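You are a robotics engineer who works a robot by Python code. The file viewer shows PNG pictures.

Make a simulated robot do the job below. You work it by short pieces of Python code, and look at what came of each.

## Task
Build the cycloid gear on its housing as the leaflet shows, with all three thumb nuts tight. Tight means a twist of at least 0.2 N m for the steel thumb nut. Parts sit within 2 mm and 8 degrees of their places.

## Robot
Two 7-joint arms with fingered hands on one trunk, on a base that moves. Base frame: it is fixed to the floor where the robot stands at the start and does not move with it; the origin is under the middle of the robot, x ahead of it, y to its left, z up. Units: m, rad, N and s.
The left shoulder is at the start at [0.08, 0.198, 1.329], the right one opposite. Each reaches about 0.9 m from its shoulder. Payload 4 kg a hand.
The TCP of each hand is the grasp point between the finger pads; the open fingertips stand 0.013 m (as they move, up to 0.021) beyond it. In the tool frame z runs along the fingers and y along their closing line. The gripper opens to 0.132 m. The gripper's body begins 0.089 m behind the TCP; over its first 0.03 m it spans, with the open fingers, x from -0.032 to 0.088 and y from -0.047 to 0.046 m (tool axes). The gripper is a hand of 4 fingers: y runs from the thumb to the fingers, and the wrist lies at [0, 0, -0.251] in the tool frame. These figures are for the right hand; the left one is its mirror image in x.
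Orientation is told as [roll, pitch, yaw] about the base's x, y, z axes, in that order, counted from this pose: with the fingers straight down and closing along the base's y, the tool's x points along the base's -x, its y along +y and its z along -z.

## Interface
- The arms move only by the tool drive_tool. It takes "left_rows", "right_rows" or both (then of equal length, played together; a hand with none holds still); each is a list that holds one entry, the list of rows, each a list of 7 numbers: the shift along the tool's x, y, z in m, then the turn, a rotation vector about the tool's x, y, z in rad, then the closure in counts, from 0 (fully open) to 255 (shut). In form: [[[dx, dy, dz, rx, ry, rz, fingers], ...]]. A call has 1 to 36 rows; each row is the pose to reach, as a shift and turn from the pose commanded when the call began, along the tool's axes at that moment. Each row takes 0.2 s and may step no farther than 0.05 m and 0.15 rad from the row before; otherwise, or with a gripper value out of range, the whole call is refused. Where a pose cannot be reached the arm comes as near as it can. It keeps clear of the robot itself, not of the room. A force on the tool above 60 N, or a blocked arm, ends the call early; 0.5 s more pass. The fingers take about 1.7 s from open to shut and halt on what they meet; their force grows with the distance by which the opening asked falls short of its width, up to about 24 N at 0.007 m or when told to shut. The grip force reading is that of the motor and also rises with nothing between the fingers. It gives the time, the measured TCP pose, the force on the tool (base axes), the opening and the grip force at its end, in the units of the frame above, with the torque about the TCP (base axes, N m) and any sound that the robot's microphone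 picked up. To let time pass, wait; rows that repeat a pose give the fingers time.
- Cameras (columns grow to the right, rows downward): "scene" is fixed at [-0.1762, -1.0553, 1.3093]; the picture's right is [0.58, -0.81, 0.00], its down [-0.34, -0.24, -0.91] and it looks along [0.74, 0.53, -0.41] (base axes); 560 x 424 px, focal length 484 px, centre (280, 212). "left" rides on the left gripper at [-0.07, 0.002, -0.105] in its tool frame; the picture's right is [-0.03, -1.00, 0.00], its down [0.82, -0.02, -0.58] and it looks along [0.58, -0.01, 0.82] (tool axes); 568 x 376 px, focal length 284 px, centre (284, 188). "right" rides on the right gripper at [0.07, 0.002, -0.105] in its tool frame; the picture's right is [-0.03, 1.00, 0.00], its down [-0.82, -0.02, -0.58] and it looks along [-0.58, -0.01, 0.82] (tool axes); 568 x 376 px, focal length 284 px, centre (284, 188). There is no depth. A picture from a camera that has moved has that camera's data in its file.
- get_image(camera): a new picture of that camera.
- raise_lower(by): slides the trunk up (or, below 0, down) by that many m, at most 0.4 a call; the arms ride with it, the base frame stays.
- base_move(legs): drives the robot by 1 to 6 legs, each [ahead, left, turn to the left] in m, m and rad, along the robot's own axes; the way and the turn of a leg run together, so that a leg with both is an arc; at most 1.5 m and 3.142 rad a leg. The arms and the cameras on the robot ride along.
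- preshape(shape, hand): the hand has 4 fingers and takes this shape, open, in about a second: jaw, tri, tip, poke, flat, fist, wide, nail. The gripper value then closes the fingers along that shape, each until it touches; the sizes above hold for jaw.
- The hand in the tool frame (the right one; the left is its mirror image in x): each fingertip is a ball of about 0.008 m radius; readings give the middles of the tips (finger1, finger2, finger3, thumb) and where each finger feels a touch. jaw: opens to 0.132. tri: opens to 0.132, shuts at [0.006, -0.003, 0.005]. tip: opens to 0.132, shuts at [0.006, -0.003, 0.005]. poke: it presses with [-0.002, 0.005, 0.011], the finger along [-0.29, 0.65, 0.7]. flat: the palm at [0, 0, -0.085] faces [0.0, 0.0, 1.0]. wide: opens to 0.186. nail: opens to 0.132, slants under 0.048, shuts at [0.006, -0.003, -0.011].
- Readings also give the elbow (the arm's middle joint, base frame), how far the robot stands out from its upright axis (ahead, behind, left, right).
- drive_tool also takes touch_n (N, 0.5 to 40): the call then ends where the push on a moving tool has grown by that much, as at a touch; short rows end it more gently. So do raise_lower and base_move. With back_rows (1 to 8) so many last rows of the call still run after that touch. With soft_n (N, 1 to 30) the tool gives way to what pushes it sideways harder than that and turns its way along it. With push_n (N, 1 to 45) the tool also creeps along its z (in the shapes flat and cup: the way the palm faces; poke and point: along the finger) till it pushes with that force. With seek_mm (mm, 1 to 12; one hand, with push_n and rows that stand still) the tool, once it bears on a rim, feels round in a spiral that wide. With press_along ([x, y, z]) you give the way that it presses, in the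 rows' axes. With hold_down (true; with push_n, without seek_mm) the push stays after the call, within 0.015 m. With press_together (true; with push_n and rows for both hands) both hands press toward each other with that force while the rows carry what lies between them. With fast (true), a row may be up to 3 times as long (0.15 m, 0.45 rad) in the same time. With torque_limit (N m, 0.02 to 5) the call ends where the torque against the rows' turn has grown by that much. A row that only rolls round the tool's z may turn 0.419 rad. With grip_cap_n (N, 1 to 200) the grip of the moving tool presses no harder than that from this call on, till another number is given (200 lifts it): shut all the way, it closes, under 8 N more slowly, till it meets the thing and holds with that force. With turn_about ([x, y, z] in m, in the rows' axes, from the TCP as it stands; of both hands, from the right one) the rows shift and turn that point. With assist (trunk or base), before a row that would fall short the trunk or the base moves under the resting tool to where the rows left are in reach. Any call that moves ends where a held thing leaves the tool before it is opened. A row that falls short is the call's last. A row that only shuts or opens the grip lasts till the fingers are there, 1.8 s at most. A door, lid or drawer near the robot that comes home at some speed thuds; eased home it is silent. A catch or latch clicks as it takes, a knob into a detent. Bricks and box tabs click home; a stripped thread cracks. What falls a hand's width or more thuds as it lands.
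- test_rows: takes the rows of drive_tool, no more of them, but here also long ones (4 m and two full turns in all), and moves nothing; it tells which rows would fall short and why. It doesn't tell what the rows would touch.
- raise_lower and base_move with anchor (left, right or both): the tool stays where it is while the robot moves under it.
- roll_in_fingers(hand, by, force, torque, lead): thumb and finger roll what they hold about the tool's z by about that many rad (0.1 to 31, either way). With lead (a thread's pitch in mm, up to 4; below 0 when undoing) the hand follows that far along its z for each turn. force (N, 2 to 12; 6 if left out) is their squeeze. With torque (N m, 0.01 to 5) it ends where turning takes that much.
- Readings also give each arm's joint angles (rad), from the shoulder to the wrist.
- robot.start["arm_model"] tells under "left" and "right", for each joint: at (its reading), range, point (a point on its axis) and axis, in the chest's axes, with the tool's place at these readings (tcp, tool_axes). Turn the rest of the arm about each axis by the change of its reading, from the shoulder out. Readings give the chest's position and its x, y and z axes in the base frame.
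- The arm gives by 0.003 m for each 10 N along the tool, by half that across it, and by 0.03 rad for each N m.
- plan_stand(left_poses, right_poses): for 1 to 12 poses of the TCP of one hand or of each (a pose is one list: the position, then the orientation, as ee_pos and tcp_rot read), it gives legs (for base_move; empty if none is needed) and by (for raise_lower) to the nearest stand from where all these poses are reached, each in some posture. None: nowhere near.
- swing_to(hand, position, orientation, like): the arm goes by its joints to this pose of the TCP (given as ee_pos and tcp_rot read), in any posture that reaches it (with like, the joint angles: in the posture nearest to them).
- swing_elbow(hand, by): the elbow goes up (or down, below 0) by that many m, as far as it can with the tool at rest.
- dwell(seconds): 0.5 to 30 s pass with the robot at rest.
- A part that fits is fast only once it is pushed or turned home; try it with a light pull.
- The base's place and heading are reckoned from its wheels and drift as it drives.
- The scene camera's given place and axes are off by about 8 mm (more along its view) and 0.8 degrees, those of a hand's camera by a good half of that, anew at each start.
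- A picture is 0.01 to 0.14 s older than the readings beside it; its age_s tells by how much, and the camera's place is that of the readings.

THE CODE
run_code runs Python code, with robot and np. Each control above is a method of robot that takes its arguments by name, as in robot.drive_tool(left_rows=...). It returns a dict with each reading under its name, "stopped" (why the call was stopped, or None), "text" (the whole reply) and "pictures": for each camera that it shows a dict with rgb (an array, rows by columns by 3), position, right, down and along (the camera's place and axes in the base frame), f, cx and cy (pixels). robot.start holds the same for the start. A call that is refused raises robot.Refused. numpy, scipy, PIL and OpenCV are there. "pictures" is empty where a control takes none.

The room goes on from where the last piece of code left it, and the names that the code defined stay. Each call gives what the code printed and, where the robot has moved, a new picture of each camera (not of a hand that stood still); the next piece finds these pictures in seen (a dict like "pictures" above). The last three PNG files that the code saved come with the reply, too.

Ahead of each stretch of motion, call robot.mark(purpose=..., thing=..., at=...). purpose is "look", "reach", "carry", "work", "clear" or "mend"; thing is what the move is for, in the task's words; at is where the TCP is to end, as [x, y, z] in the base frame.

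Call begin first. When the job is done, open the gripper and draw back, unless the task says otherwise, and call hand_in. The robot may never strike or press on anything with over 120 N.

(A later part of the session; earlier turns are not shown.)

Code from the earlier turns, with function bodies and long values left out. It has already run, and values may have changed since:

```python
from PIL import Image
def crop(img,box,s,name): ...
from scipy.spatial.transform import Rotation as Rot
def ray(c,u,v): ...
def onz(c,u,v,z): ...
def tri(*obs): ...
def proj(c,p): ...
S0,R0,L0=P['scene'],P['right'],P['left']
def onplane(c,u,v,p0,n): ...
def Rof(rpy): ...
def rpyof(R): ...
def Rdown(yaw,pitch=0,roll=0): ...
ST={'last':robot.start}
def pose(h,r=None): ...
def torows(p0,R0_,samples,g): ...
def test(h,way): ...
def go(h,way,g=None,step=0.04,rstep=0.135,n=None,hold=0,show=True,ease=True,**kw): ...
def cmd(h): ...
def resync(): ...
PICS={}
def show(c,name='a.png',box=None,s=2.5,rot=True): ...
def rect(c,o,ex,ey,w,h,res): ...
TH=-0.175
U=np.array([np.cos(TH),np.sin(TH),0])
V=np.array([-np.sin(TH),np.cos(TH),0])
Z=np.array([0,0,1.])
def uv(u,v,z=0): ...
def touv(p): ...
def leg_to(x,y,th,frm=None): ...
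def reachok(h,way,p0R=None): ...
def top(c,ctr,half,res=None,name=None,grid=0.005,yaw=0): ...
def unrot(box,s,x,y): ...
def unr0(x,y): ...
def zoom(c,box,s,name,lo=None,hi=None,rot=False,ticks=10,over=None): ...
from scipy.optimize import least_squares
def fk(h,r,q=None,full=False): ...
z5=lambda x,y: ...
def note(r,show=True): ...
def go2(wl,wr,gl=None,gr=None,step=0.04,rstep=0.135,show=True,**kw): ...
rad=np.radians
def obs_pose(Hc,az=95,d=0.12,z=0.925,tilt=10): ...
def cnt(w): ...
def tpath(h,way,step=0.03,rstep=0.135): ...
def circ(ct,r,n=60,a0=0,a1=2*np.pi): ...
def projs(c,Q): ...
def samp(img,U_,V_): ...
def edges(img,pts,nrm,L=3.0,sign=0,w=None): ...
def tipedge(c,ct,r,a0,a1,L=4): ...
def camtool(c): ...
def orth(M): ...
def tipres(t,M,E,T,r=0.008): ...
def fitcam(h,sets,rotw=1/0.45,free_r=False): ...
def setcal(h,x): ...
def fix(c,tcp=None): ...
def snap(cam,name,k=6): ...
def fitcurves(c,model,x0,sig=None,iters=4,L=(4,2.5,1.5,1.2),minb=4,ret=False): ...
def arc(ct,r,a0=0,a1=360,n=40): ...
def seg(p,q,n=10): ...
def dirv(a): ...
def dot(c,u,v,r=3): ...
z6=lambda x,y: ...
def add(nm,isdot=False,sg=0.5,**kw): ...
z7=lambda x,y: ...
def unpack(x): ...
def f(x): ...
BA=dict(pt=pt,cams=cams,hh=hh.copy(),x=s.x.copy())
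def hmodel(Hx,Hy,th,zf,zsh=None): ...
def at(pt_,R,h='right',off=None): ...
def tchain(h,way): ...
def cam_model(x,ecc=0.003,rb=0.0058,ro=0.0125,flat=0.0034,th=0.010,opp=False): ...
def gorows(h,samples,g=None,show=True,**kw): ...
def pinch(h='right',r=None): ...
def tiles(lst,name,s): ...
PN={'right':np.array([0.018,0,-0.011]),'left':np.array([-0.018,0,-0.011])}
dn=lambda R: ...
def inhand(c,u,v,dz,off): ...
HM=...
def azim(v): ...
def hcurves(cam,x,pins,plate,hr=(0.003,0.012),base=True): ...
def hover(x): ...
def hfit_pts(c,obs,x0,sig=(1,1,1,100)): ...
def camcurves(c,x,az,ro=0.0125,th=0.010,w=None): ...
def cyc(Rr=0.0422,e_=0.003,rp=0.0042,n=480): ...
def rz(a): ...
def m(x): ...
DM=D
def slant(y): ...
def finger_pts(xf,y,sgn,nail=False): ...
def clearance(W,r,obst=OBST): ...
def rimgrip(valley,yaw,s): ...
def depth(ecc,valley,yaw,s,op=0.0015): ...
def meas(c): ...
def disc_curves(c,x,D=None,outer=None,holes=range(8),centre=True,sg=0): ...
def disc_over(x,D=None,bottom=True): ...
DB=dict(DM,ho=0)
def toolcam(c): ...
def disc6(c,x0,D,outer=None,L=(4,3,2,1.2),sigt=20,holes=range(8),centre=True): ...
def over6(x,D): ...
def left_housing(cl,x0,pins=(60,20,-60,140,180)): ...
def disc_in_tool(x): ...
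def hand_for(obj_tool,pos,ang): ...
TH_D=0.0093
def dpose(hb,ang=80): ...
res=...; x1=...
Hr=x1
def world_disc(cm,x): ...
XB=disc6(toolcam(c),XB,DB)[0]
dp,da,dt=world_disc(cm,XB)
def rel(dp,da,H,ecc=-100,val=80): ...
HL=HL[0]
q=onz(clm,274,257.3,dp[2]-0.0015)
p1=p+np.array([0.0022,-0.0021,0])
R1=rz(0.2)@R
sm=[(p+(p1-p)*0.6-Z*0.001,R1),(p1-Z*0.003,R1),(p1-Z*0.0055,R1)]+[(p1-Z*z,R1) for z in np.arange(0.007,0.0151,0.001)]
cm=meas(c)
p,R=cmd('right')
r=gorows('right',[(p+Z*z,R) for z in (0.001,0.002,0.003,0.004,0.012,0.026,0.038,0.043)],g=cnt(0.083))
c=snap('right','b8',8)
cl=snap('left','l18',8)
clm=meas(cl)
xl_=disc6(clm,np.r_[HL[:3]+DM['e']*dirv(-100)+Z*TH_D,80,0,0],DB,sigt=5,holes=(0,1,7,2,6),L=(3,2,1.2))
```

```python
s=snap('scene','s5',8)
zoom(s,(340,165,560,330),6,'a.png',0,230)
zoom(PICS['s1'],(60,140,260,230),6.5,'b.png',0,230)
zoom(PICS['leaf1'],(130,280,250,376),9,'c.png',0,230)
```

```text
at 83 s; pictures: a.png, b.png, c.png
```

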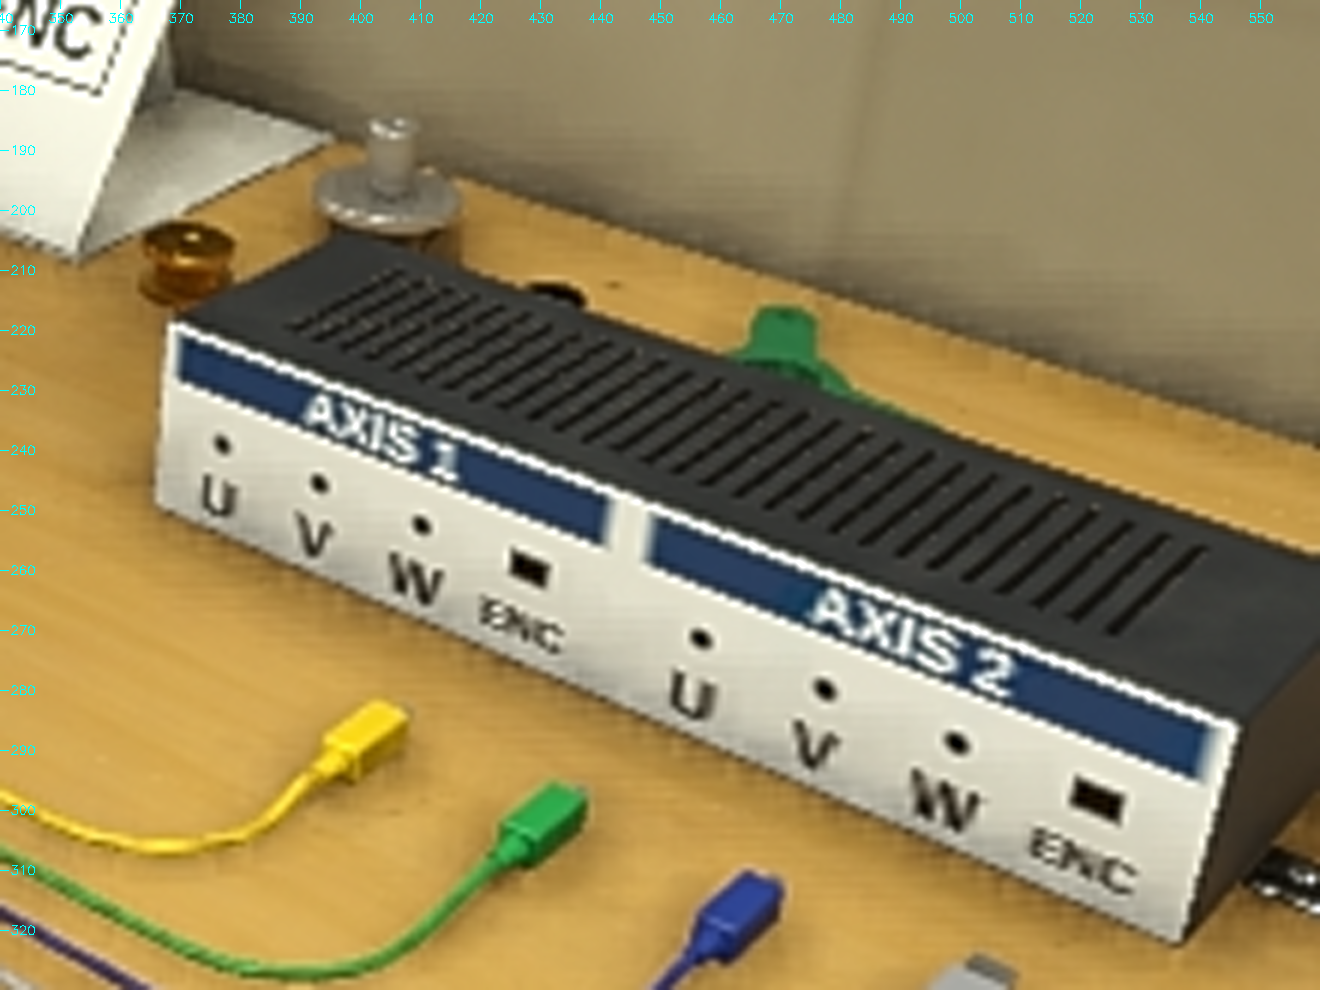

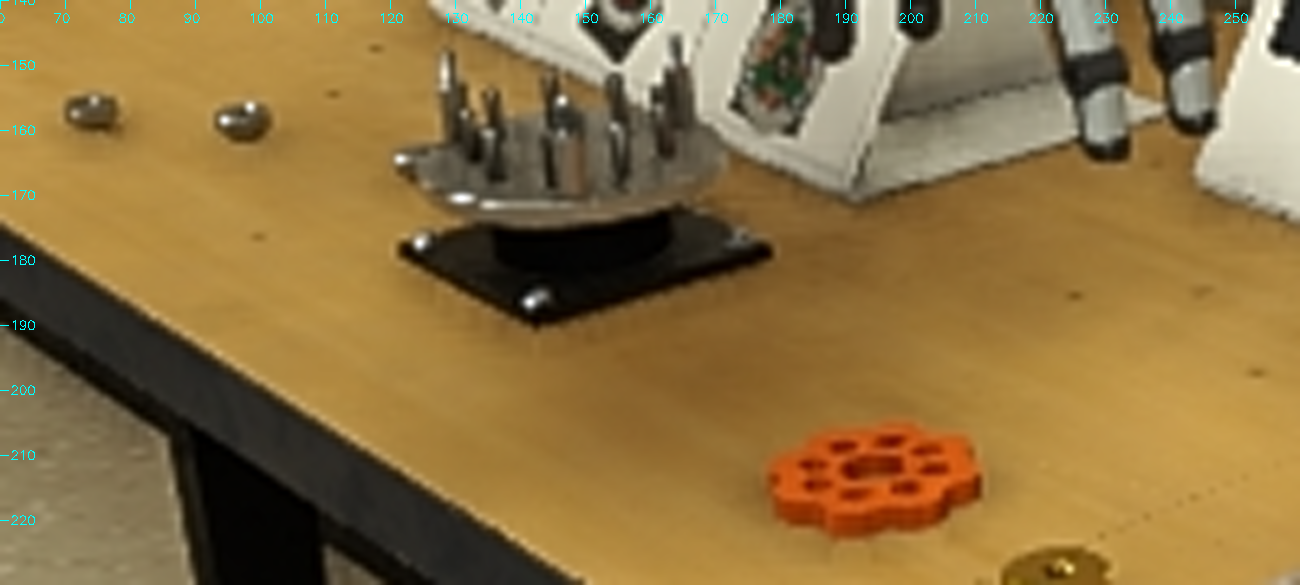

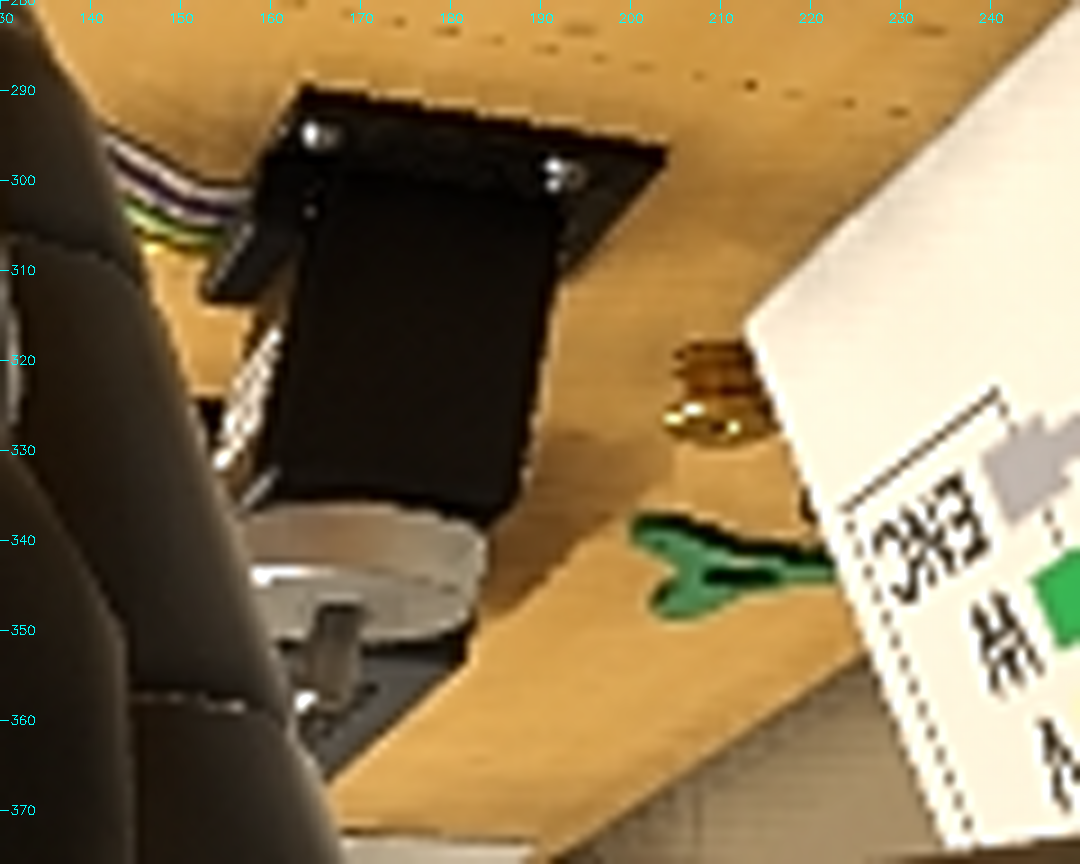

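```python
pt=BA['pt']
cc=BA['cams']['c1']
boxFL=onz(cc,*unrot((0,0,568,376),2.5,547,146),0.7985)
known=[((194.8,211.5),[0.5767,-0.2564,0.8085]),((243.8,250.0),[0.5048,-0.4711,0.8068]),((269.2,264.4),[0.4869,-0.5511,0.8085]),
((128.6,147.8),pt['s0']),((163.9,145.6),pt['s1']),((99.7,176.4),pt['D6']),((225.3,185.4),pt['D5']),((253.3,197.3),pt['D2']),((442.6,346.5),[0.4533+0.001,-0.9057-0.004,0.8085]),((365.8,249),boxFL)]
def scam(x):
    M=Rot.from_rotvec(rad(x[3:])).as_matrix();d=dict(S0);d.update(position=S0['position']+x[:3]/1000,right=M@S0['right'],down=M@S0['down'],along=M@S0['along']);return d
so=least_squares(lambda x:np.r_[np.concatenate([proj(scam(x),w)-px for px,w in known])/0.7,x[:3]/10,x[3:]/0.9],np.zeros(6),loss='soft_l1')
print(so.x,(so.fun[:-6]*0.7).reshape(-1,2).round(1).tolist());SC=scam(so.x)
zt=0.7985
def P_(nm,u,v,z): q=onz(SC,u,v,z);print(nm,q,'uv',touv(q));return q
bFL=P_('box FL',365.8,249,zt);P_('box FR',536.5,322,zt)
q=onplane(SC,368,218.5,bFL,U);print('box top',q);zb=q[2]
P_('box back L',395,203.8,zb);P_('box back R',560,257.3,zb)
P_('wall1',415,193,zt);P_('wall2',560,239.3,zt)
BK=P_('black',432.3,214.6,zt+0.0095);P_('output flange',404.5,198,zt+0.024);P_('output top',405,186,zt+0.046);P_('spool3',371.3,204.8,zt+0.027)
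P_('green hub',471,227,zt+0.008);P_('green tip',470.5,217.5,zt+0.008)
P_('wiring BR',352.8,208.5,zt);P_('wiring stand',395.5,188,zt);q=P_('wiring BL',244,168,zt)
print('wiring TR',touv(onplane(SC,395,93.5,onz(SC,352.8,208.5,zt),V)))
P_('motor base',307.8,230,zt);P_('motor top',305.3,165,0.93)
P_('nut1',74,156.3,zt+0.009);P_('nut2',97.3,157.5,zt+0.009)
print('foot',touv(onz(fix(PICS['R0'],PICS['R0']['tcp']),251,57,0.0)),touv(onz(fix(PICS['R0'],PICS['R0']['tcp']),242,60,0.03)),touv(onz(fix(PICS['R0'],PICS['R0']['tcp']),260,61,0.03)),touv(onz(SC,262,420,0.04)),touv(onz(SC,330,398,0.04)))
print('stretcher',[touv(onz(SC,125,232,z)).round(3).tolist() for z in (0.2,0.35,0.5)],[touv(onz(SC,280,330,z)).round(3).tolist() for z in (0.2,0.35,0.5)])
print(touv(np.r_[ST['last']['robot x, y, heading'][:2],0]),touv(pose('left')[0]),touv(pose('right')[0]))
```

```text
[ 9.2836  5.7537  2.9804 -0.4214  0.8466  0.1248] [[-0.3, 0.5], [-0.1, 0.1], [-0.2, 0.3], [0.3, 0.1], [-0.1, -0.3], [0.2, -0.7], [-0.1, 0.3], [-0.1, -0.0], [0.1, -1.7], [0.4, 0.7]]
box FL [ 0.6709 -0.6714  0.7985] uv [ 0.7776 -0.5444  0.7985]
box FR [ 0.6138 -1.0156  0.7985] uv [ 0.7812 -0.8933  0.7985]
box top [ 0.6711 -0.6705  0.8707]
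box back L [ 0.7728 -0.6859  0.8707] uv [ 0.8804 -0.5409  0.8707]
box back R [ 0.7263 -1.019   0.8707] uv [ 0.8926 -0.877   0.8707]
wall1 [ 1.0242 -0.6415  0.7985] uv [ 1.1203 -0.4533  0.7985]
wall2 [ 0.9591 -1.0016  0.7985] uv [ 1.1189 -0.8193  0.7985]
black [ 0.8992 -0.7331  0.808 ] uv [ 1.0131 -0.5654  0.808 ]
output flange [ 0.9225 -0.6511  0.8225] uv [ 1.0218 -0.4806  0.8225]
output top [ 0.9465 -0.64    0.8445] uv [ 1.0435 -0.4655  0.8445]
spool3 [ 0.8303 -0.6042  0.8255] uv [ 0.9228 -0.4504  0.8255]
green hub [ 0.8894 -0.8274  0.8065] uv [ 1.0199 -0.66    0.8065]
green tip [ 0.9394 -0.8119  0.8065] uv [ 1.0664 -0.6359  0.8065]
wiring BR [ 0.8381 -0.5515  0.7985] uv [ 0.9213 -0.3972  0.7985]
wiring stand [ 1.0269 -0.5841  0.7985] uv [ 1.1129 -0.3964  0.7985]
wiring BL [ 0.9082 -0.1385  0.7985] uv [0.9185 0.0218 0.7985]
wiring TR [ 1.0625 -0.3972  1.0656]
motor base [ 0.6733 -0.5227  0.7985] uv [ 0.754  -0.3975  0.7985]
motor top [ 0.7312 -0.4752  0.93  ] uv [ 0.8027 -0.3407  0.93  ]
nut1 [0.6559 0.3654 0.8075] uv [0.5822 0.474  0.8075]
nut2 [0.6923 0.2933 0.8075] uv [0.6306 0.4094 0.8075]
foot [ 0.5863 -0.2511  0.    ] [ 0.5945 -0.2787  0.03  ] [ 0.5885 -0.2168  0.03  ] [ 0.7585 -0.2153  0.04  ] [ 0.985 -0.309  0.04 ]
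stretcher [[0.95, 0.998, 0.2], [0.824, 0.72, 0.35], [0.698, 0.442, 0.5]] [[0.975, -0.077, 0.2], [0.846, -0.21, 0.35], [0.717, -0.343, 0.5]]
[0.2229 0.0301 0.    ] [0.6262 0.2695 0.9225] [0.6576 0.1393 0.9232]
at 83 s; pictures: none, as the robot has not moved
```

```python
def rel_now(p,R,stand):
    """pose as it would lie from the present stand if the base were at 'stand' (x,y,th)"""
    bx,by,bt=ST['last']['robot x, y, heading'];M=rz(np.degrees(bt-stand[2]))
    return M@(np.array(p)-np.r_[stand[:2],0])+np.r_[bx,by,0],M@R
def tq(h,poses,stand,dz=0):
    return tchain(h,[(lambda a:(a[0]-Z*dz,a[1]))(rel_now(p,R,stand)) for p,R in poses])[:170]
for ub,dz in ((0.40,0),(0.43,0),(0.40,-0.08)):
    Bp=uv(ub,-0.595);stand=(Bp[0],Bp[1],TH)
    print('--',ub,dz)
    for yaw in (-70,-10,50,80):
        Rk=Rdown(rad(yaw),rad(-15))
        print('right',yaw,tq('right',[(uv(0.8,-0.7,1.0),Rk),at(BK+Z*0.07,Rk,off=PN['right']),at(BK,Rk,off=PN['right'])],stand,dz))
    for yaw in (170,215,260):
        Rk=Rdown(rad(yaw))
        print('left',yaw,tq('left',[(uv(0.8,-0.45,1.0),Rdown(rad(yaw-60))),at(uv(1.02,-0.48,0.92),Rk,off=PN['left']),at(uv(1.02,-0.48,0.84),Rk,off=PN['left'])],stand,dz))
```

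```text
-- 0.4 0
right -70 every row is in reach
right -10 every row is in reach
right 50 right hand would fall short: row 3 (row 3: joint 5 at its end (1 is at the shoulder); short by 0.006 m and 0.0 rad; another posture of the arm reaches the last pose; with
right 80 right hand would fall short: row 3 (row 3: joint 5 at its end (1 is at the shoulder); short by 0.03 m and 0.0 rad; another posture of the arm reaches the last pose; with 
left 170 left hand would fall short: row 1, 2, 3 (row 1: the arm would meet the other arm; short by 0.046 m and 0.122 rad; the last pose is in reach with the trunk moved by -0.25 
left 215 left hand would fall short: row 1, 2, 3 (row 1: the arm would meet the other arm; short by 0.045 m and 0.419 rad; the last pose is in reach with the trunk moved by -0.25 
left 260 left hand would fall short: row 1, 2, 3 (row 1: the arm would meet the other arm; short by 0.045 m and 0.733 rad; the last pose is in reach with the trunk moved by -0.25 
-- 0.43 0
right -70 every row is in reach
right -10 every row is in reach
right 50 every row is in reach
right 80 every row is in reach
left 170 left hand would fall short: row 1, 2, 3 (row 1: the arm would meet the other arm; short by 0.035 m and 0.105 rad; the last pose is in reach with the trunk moved by -0.25 
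left 215 left hand would fall short: row 1, 2, 3 (row 1: the arm would meet the other arm; short by 0.032 m and 0.297 rad; the last pose is in reach with the trunk moved by -0.25 
left 260 left hand would fall short: row 1, 2, 3 (row 1: the arm would meet the other arm; short by 0.032 m and 0.471 rad; the last pose is in reach with the trunk moved by -0.2 m
-- 0.4 -0.08
right -70 right hand would fall short: row 1, 2 (row 1: joint 3, 6 at its end (1 is at the shoulder); short by 0.062 m and 0.611 rad; another posture of the arm reaches the last po
right -10 every row is in reach
right 50 right hand would fall short: row 1 (row 1: joint 3, 6 at its end (1 is at the shoulder); short by 0.024 m and 0.052 rad; another posture of the arm reaches the last pose;
right 80 right hand would fall short: row 1, 2 (row 1: joint 3, 6 at its end (1 is at the shoulder); short by 0.065 m and 0.07 rad; another posture of the arm reaches the last pos
left 170 left hand would fall short: row 1, 2, 3 (row 1: the arm would meet the other arm; short by 0.071 m and 0.14 rad; the last pose is in reach with the trunk moved by -0.15 m
left 215 left hand would fall short: row 1, 2, 3 (row 1: joint 3, 6 at its end (1 is at the shoulder); short by 0.07 m and 0.419 rad; the last pose is in reach with the trunk move
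left 260 left hand would fall short: row 1, 2, 3 (row 1: the arm would meet the other arm; short by 0.074 m and 0.768 rad; the last pose is in reach with the trunk moved by -0.15
at 83 s; pictures: scene
```

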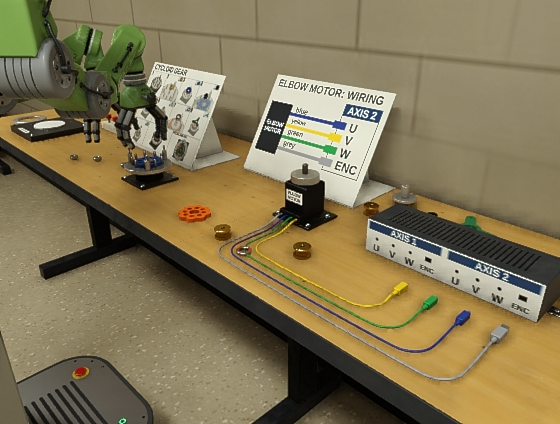

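```python
cL=fix(PICS['L0'],PICS['L0']['tcp'])
zoom(cL,(260,110,430,376),4,'a.png',0,230)
for (a,b) in (((296,210),(365,210)),((305,370),(412,370))):
    ta=[(lambda d:d[1]/d[0])(ray(cL,*q)[1]) for q in (a,b)];o=cL['position']
    D=2*o[1]/(ta[0]+ta[1]);print('column front x',o[0]-D,'width',D*(ta[1]-ta[0]),'z',o[2]+D*(-ray(cL,*a)[1][2]/ray(cL,*a)[1][0]))
c7=fix(PICS['c7']);print('edge',touv(onz(c7,168,10,zt)),touv(onz(c7,124,115,zt)))
```

```text
column front x -0.04658441419334036 width 0.2715971618876094 z 0.29296169203445854
column front x -0.09634631484083245 width 0.26289920323058186 z 0.8394090913175196
edge [ 0.4955 -0.5326  0.7985] [ 0.4942 -0.5844  0.7985]
at 83 s; pictures: a.png
```

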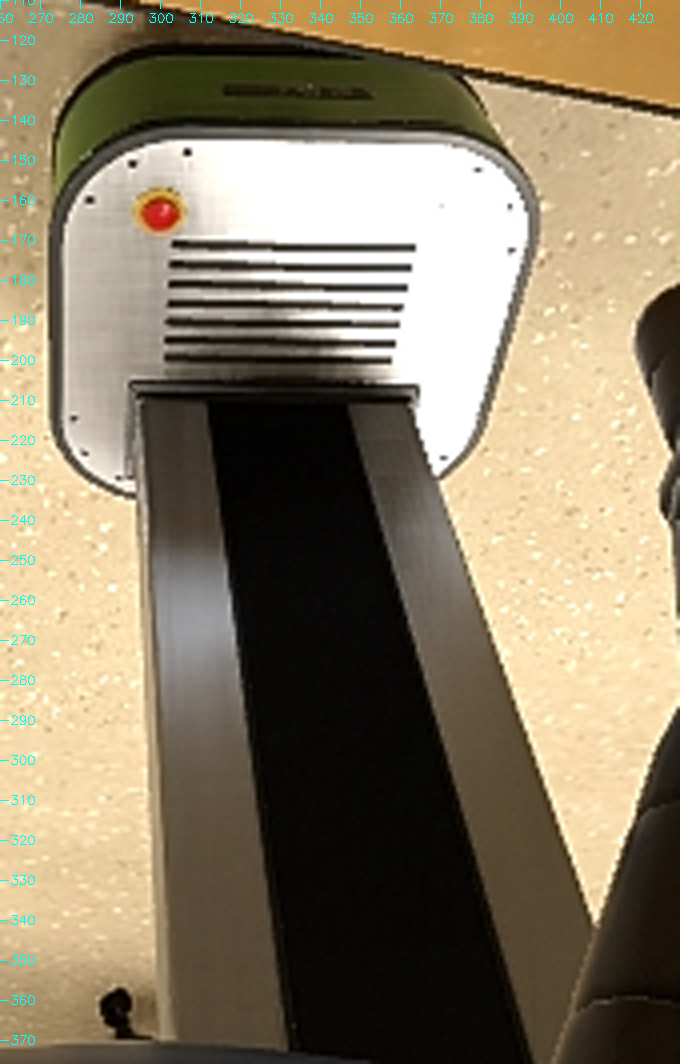

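```python
b=touv(np.r_[ST['last']['robot x, y, heading'][:2],0]);bth=ST['last']['robot x, y, heading'][2]
pl=uv(b[0]+0.46,b[1]+0.115,0.985);pr_=uv(b[0]+0.43,b[1]-0.17,0.98)
Rl=Rdown(rad(170),rad(12));Rr=Rdown(rad(0),rad(-10))
robot.mark(purpose='reach',thing='output flange and black cam',at=uv(1.02,-0.48,0.85).tolist())
r=go2([(pl,Rl)],[(pr_,Rr)],gl=cnt(0.085),step=0.035)
if r:
    B1=uv(0.275,-0.595);B2=uv(0.43,-0.595)
    l1=leg_to(B1[0],B1[1],TH);l2=leg_to(B2[0],B2[1],TH,frm=(B1[0],B1[1],TH));print(l1,l2)
    r=note(robot.base_move(legs=[l1,l2]));resync();print(r['text'])
    cl=snap('left','o1',8);cr=snap('right','g1',8)
    show(cl,'a.png');show(cr,'b.png')
```

```text
t 86.3 stopped None base [0.2247, -0.0092, -0.157]
  left [0.6995 0.023  0.9853] [0.001 0.211 2.966] F [0.0, 0.5, 0.4] T [0.0, 0.02, 0.03] w 0.0829 g 0.1
  right [ 0.6197 -0.2507  0.9801] [-0.001 -0.176  0.002] F [0.4, 0.9, -0.3] T [0.01, -0.01, -0.01] w 0.0817 g 0.1
[0.04650318079126586, -0.6255149089442128, -0.017999999999999988] [0.15499999999999992, -3.2947379273288067e-17, 0.0]
t 91.9 stopped None base [0.324, -0.6557, -0.158]
  left [ 0.8001 -0.6242  0.9856] [0.001 0.209 2.966] F [-0.2, -0.1, -0.8] T [0.0, -0.02, 0.06] w 0.0829 g 0.0
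  right [ 0.72   -0.8992  0.9796] [-0.001 -0.176  0.002] F [-1.2, 0.6, 0.2] T [0.03, 0.01, 0.0] w 0.0817 g 0.1
time: 91.9
left_ee_pos: [0.8001, -0.6242, 0.9856]
left_tcp_rot: [0.001, 0.209, 2.966]
left_force: [-0.2, -0.1, -0.8]
left_ft_torque: [0.0, -0.02, 0.06]
left_width: 0.0829
left_grip_force: 0.0
left_shape: jaw
left_fingertips: [[-0.0184, 0.0505, 0.0049], [0.0178, 0.0499, 0.005], [0.018, -0.0497, 0.0046], [-0.0184, -0.051, 0.0047]]
left_joint angles: [-0.274, -0.288, 0.916, 1.6, 1.918, 2.721, 0.628]
left_elbow: [0.5067, -0.5021, 1.074]
right_ee_pos: [0.72, -0.8992, 0.9796]
right_tcp_rot: [-0.001, -0.176, 0.002]
right_force: [-1.2, 0.6, 0.2]
right_ft_torque: [0.03, 0.01, 0.0]
right_width: 0.0817
right_grip_force: 0.1
right_shape: nail
right_fingertips: [[0.0186, 0.0486, 0.0046], [-0.0183, 0.0487, 0.0053], [-0.0178, -0.0497, 0.0056], [0.0191, -0.0499, 0.0054]]
right_joint angles: [-0.035, -0.513, 1.054, 1.655, 1.995, 2.723, 0.29]
right_elbow: [0.4094, -0.8652, 1.0817]
trunk travel left (down, up): [-0.76, 0.08]
robot x, y, heading: [0.324, -0.6557, -0.158]
stands out: [0.497, 0.275, 0.281, 0.275]
chest position: [0.3273, -0.655, 1.3499]
chest axes: [[0.9881, -0.1536, -0.0024], [0.1536, 0.9881, 0.0002], [0.0024, -0.0006, 1.0]]
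at 92 s; pictures: scene, right, left, a.png, b.png
```

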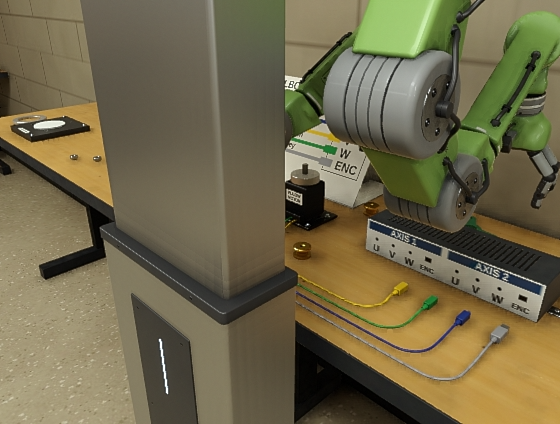

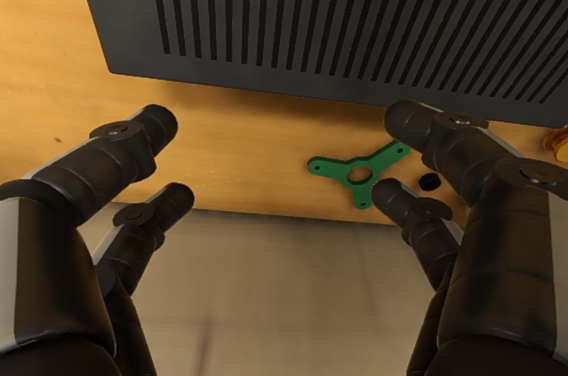

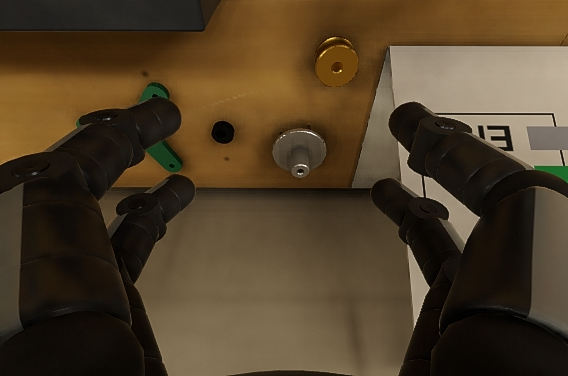

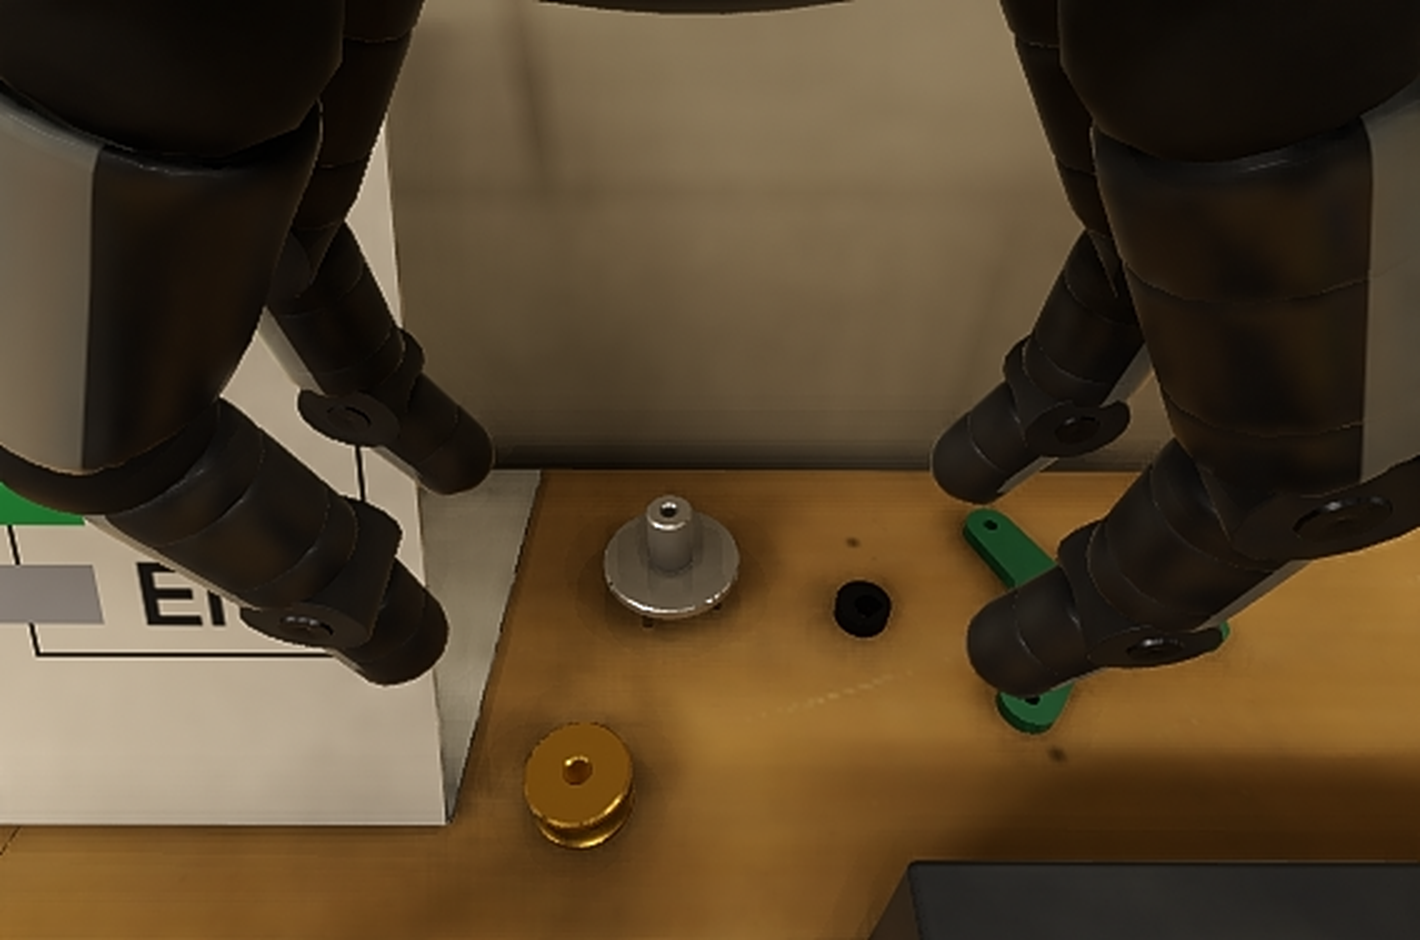

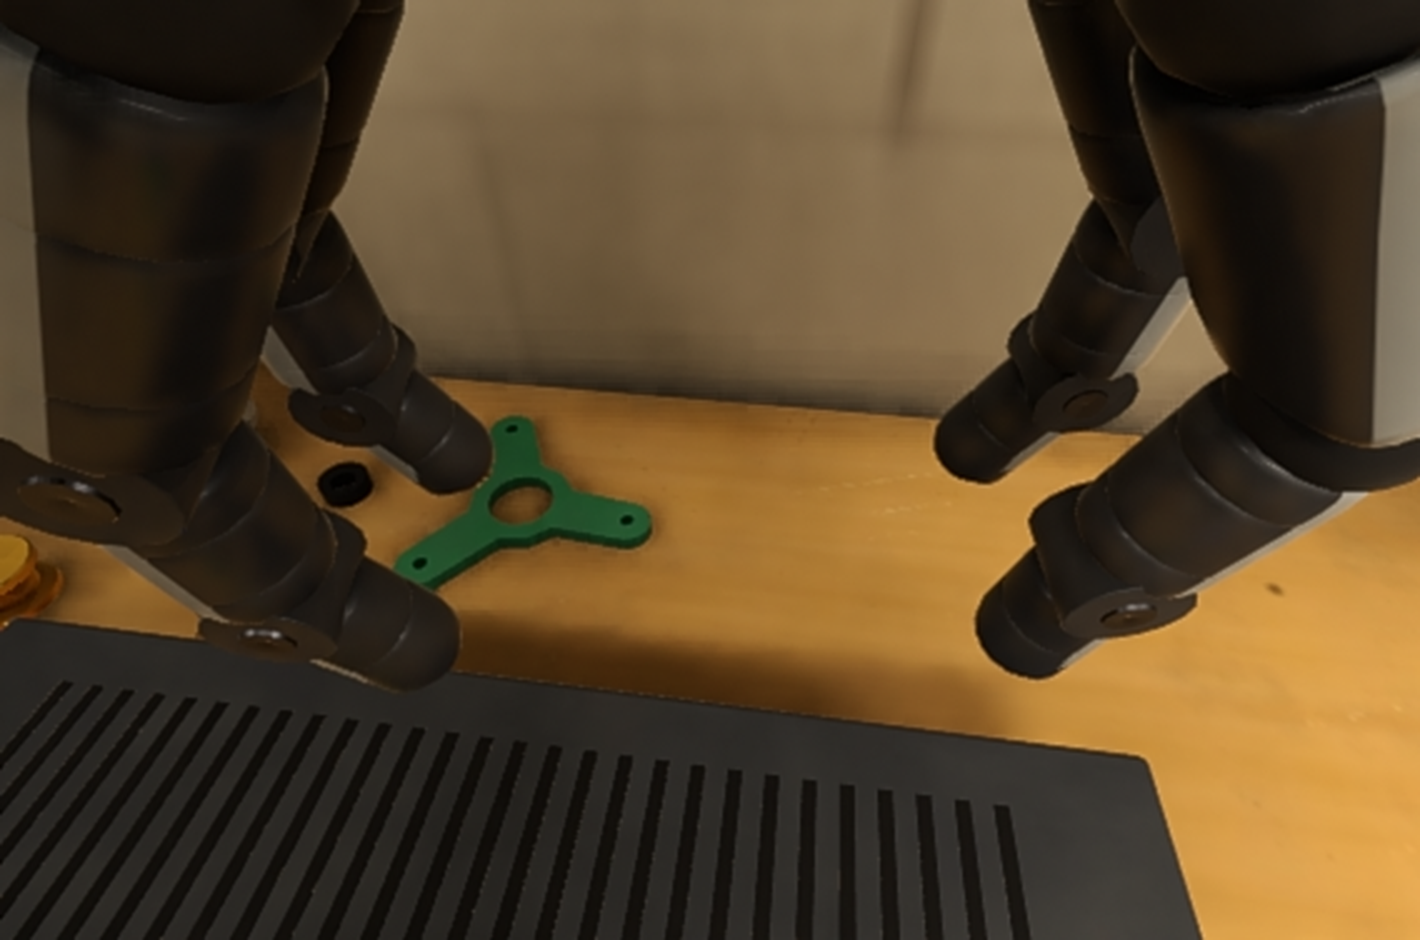

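```python
cl=meas(snap('left','o1',20));cr=meas(snap('right','g1',20))
zoom(cl,(262,115,340,190),13,'a.png',0,200,ticks=5)
a=zoom(cl,(205,114,241,150),18,None,0,45,ticks=5);b_=zoom(cr,(412,164,448,200),18,None,0,55,ticks=5);Image.fromarray(np.hstack([a,b_])).save('b.png')
zoom(cr,(298,128,420,216),10,'c.png',0,200,ticks=5)
print('black',tri((cl,222.5,133.5),(cr,430.5,183.5)))
print('wall',touv(onz(cl,280,188,zt)),'board corner',touv(onz(cl,390,46,zt)),'stand',touv(onz(cl,351,188,zt)),'box corner',touv(onz(cl,204,31,0.8707)))
print('board edge hi',touv(onplane(cl,412,300,onz(cl,390,46,zt),np.array([-0.858,0.151,0.492]))))
```

```text
black (array([ 0.9025, -0.7126,  0.8071]), [6.957142532278014e-05, 6.95714253228408e-05])
wall [ 1.1128 -0.4776  0.7985] board corner [ 0.9162 -0.3774  0.7985] stand [ 1.1104 -0.3761  0.7985] box corner [ 0.8826 -0.5292  0.8707]
board edge hi [ 1.0252 -0.3771  0.9915]
at 92 s; pictures: a.png, b.png, c.png
```

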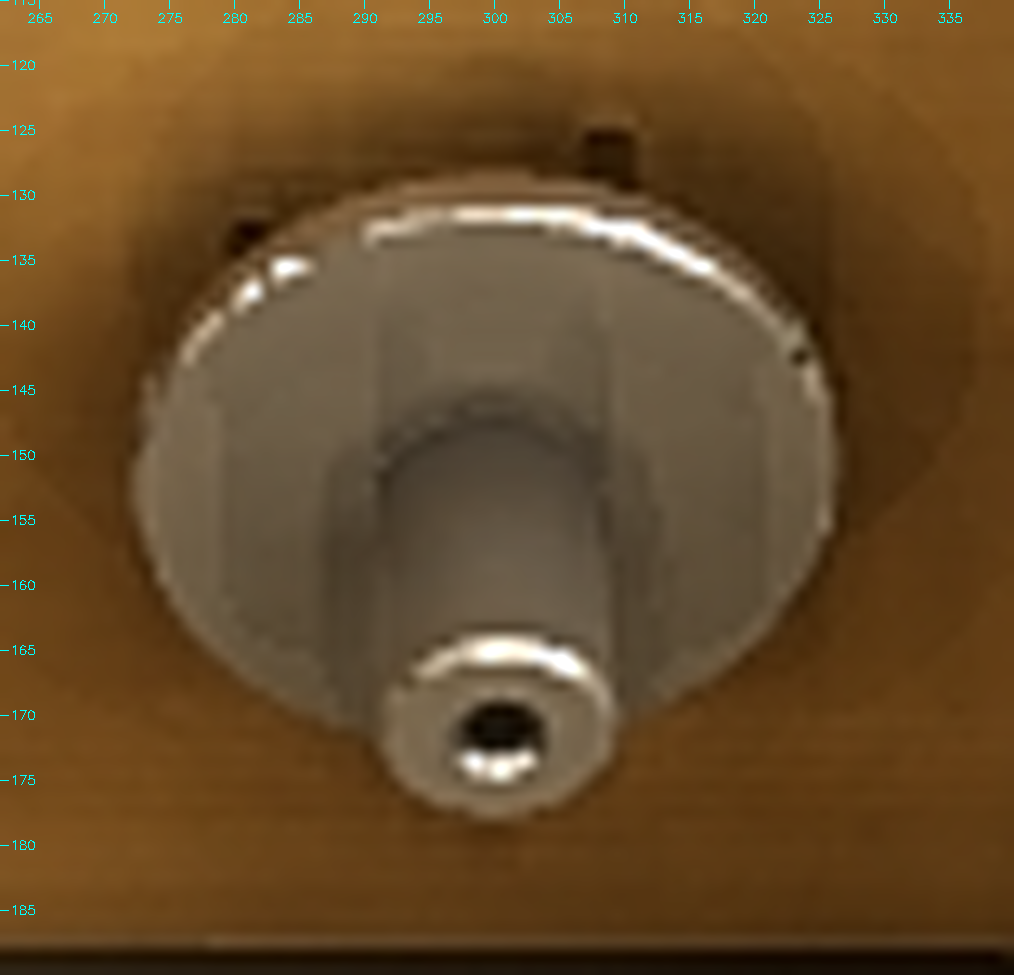

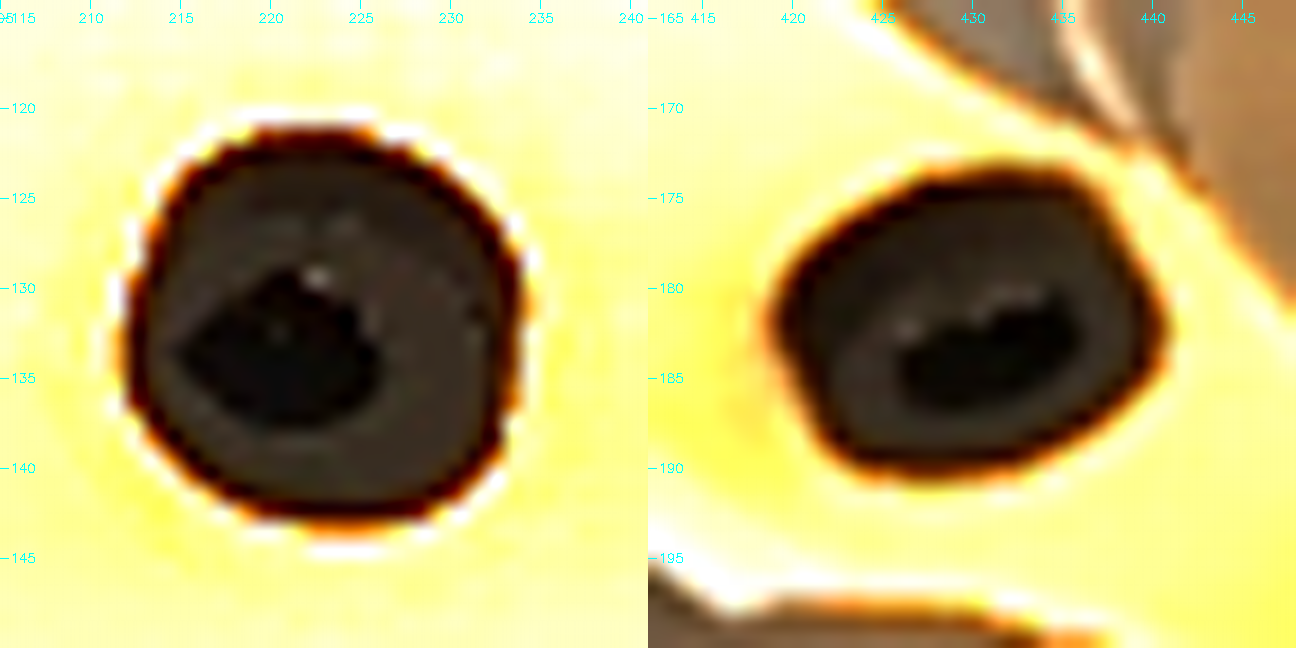

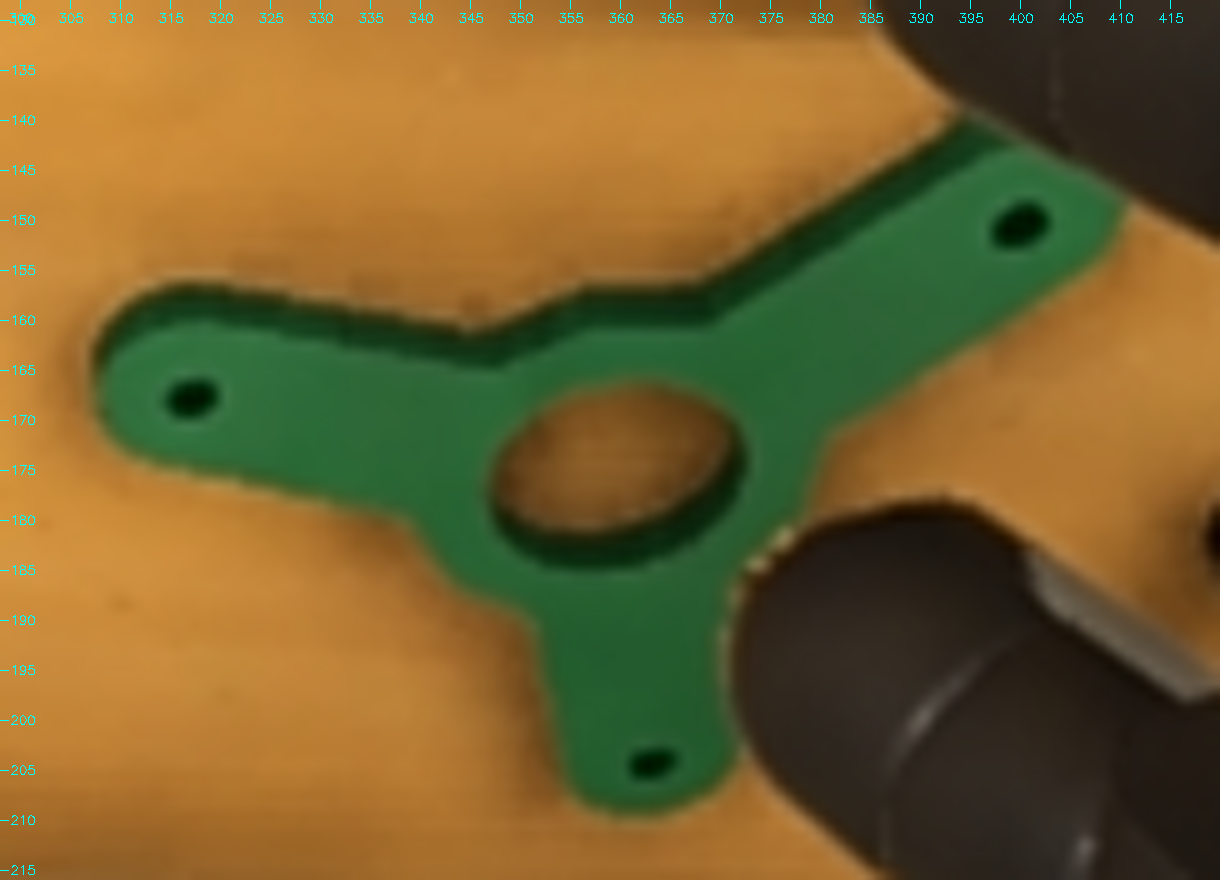

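```python
zt=0.7985
pa,pb=onz(cl,308.7,126.7,zt),onz(cl,281,133.7,zt);print(pa,pb,np.linalg.norm(pa-pb))
mid=(pa+pb)/2;d=(pa-pb)/np.linalg.norm(pa-pb);nrm=np.cross(Z,d);nrm*=np.sign(nrm@U)
oc=mid+nrm*np.linalg.norm(pa-pb)/2;print('centre',oc,touv(oc),'pin az',azim(pa-oc),azim(pb-oc),'R',np.linalg.norm(pa-oc))
def height_on_axis(c,u,v,xy):
    o,d=ray(c,u,v);t=((np.array(xy[:2])-o[:2])@d[:2])/(d[:2]@d[:2]);q=o+d*t;return q[2],np.linalg.norm(q[:2]-xy[:2])
zf_,e1=height_on_axis(cl,299.6,152.8,oc);zs_,e2=height_on_axis(cl,300.3,171.4,oc);print('flange top',zf_-zt,e1,'shaft top',zs_-zt,e2)
print('flange D',np.linalg.norm(onz(cl,272.3,152,zf_)-onz(cl,326.5,151,zf_)),'shaft D',np.linalg.norm(onz(cl,291.3,171,zs_)-onz(cl,309.4,171,zs_)))
off_=np.array([0.9025,-0.7126,0.8071])-BK;off_[2]=0;SCn=dict(SC,position=SC['position']+off_)
print('with scene',tri((cl,300.3,171.4),(SCn,405.3,185.8)),tri((cl,299.6,152.8),(SCn,404.5,197.7)))
gh=[onz(cr,*q,zt+0.007) for q in ((317.1,167.9),(400,150.5),(363.2,204.3))];gc=np.mean(gh,0);print('green',gc,touv(gc),[(round(azim(q-gc),1),round(np.linalg.norm(q-gc)*1000,1)) for q in gh])
top(cr,gc,0.08,name='a.png',grid=0.01)
cl2=dict(cl,rgb=np.clip(cl['rgb'].astype(int)*5,0,255).astype(np.uint8));top(cl2,[0.9025,-0.7126,0.808],0.018,name='b.png')
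```

```text
[ 0.9143 -0.6139  0.7985] [ 0.9192 -0.6472  0.7985] 0.033728097401086045
centre [ 0.9334 -0.6281  0.7985] [ 1.0285 -0.456   0.7985] pin az 143.33853846685642 -126.66146153314402 R 0.023849366388828334
flange top 0.021680978588056288 0.0006685907899811046 shaft top 0.05279015042332369 0.00037582290924450314
flange D 0.0626986871403192 shaft D 0.019670586651400458
with scene (array([ 0.9313, -0.6273,  0.8532]), [0.000336272016846284, 0.0003362720168463498]) (array([ 0.934 , -0.6275,  0.8196]), [4.661138968801988e-05, 4.6611389688037804e-05])
green [ 0.8884 -0.806   0.8055] [ 1.0152 -0.639   0.8055] [(np.float64(-105.4), np.float64(56.6)), (np.float64(134.3), np.float64(56.6)), (np.float64(14.5), np.float64(56.4))]
at 92 s; pictures: a.png, b.png
```

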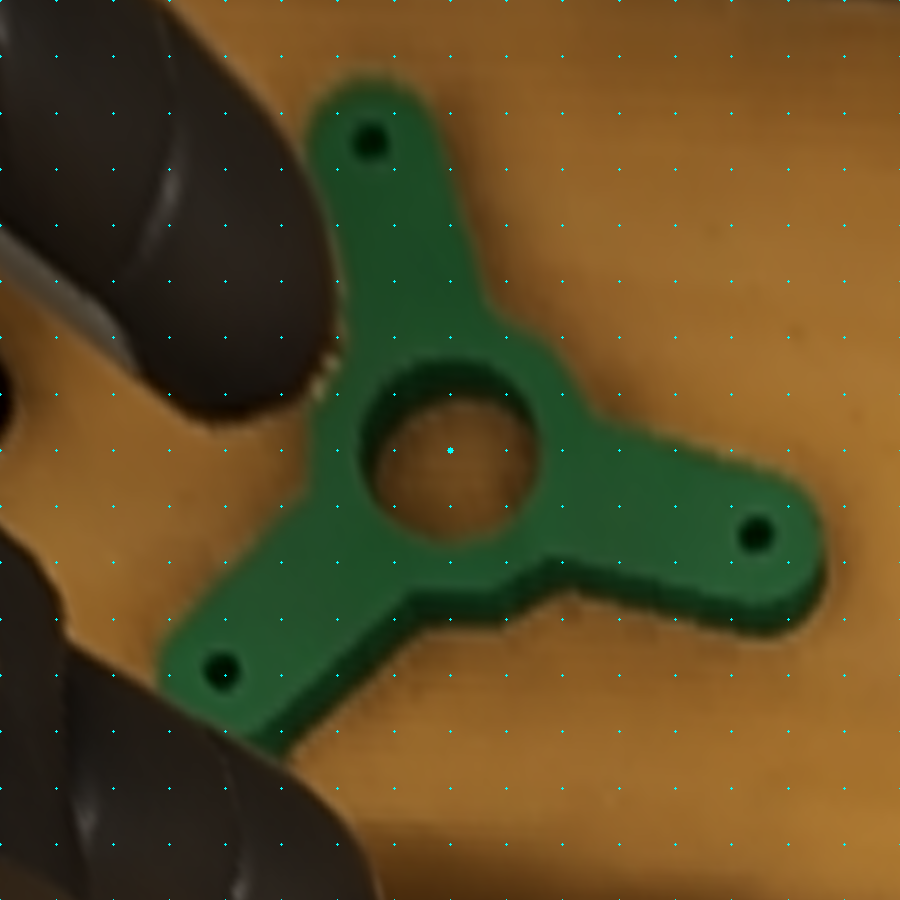

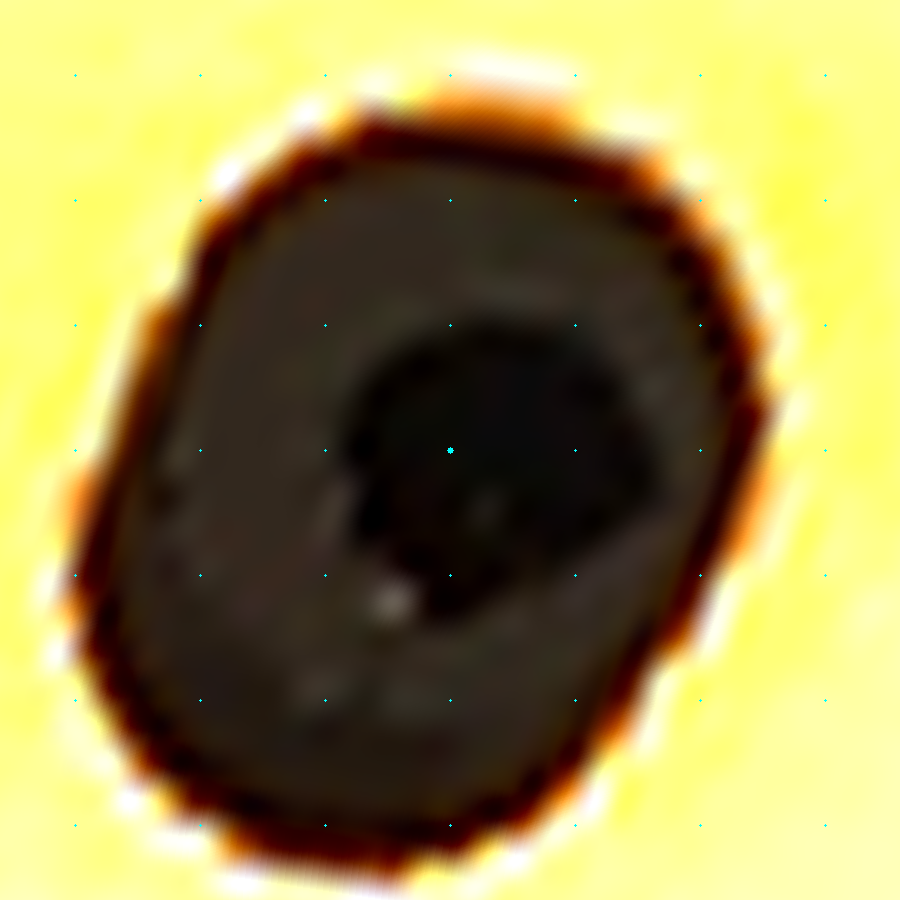

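```python
OC=np.array([0.9328,-0.6278,zt]);Ro=Rdown(rad(170),rad(12))
way=[at(OC+np.array([-0.045,0,0.125]),Ro,'left'),at(OC+Z*0.074,Ro,'left')]
t=tpath('left',way+[at(OC+Z*0.040,Ro,'left')]);print(t)
if 'every' in t[1]:
    robot.mark(purpose='reach',thing='output flange',at=at(OC+Z*0.04,Ro,'left')[0].tolist())
    r=go('left',way,g=cnt(0.040),step=0.026)
    c=snap('left','o2',12)
    zoom(c,(200,20,370,190),6,'a.png',0,200)
    zoom(c,(100,40,200,130),9,'b.png',0,80)
```

```text
(9, 'every row is in reach')
t 94.1 stopped None base [0.3238, -0.6557, -0.158]
  left [ 0.9478 -0.6317  0.8814] [0.001 0.209 2.966] F [0.2, 0.1, -0.3] T [0.02, 0.04, 0.04] w 0.039 g 0.0
  right [ 0.7192 -0.8991  0.9793] [-0.001 -0.176  0.002] F [0.1, 0.5, 0.2] T [0.0, 0.02, -0.01] w 0.0817 g 0.1
at 94 s; pictures: scene, left, a.png, b.png
```

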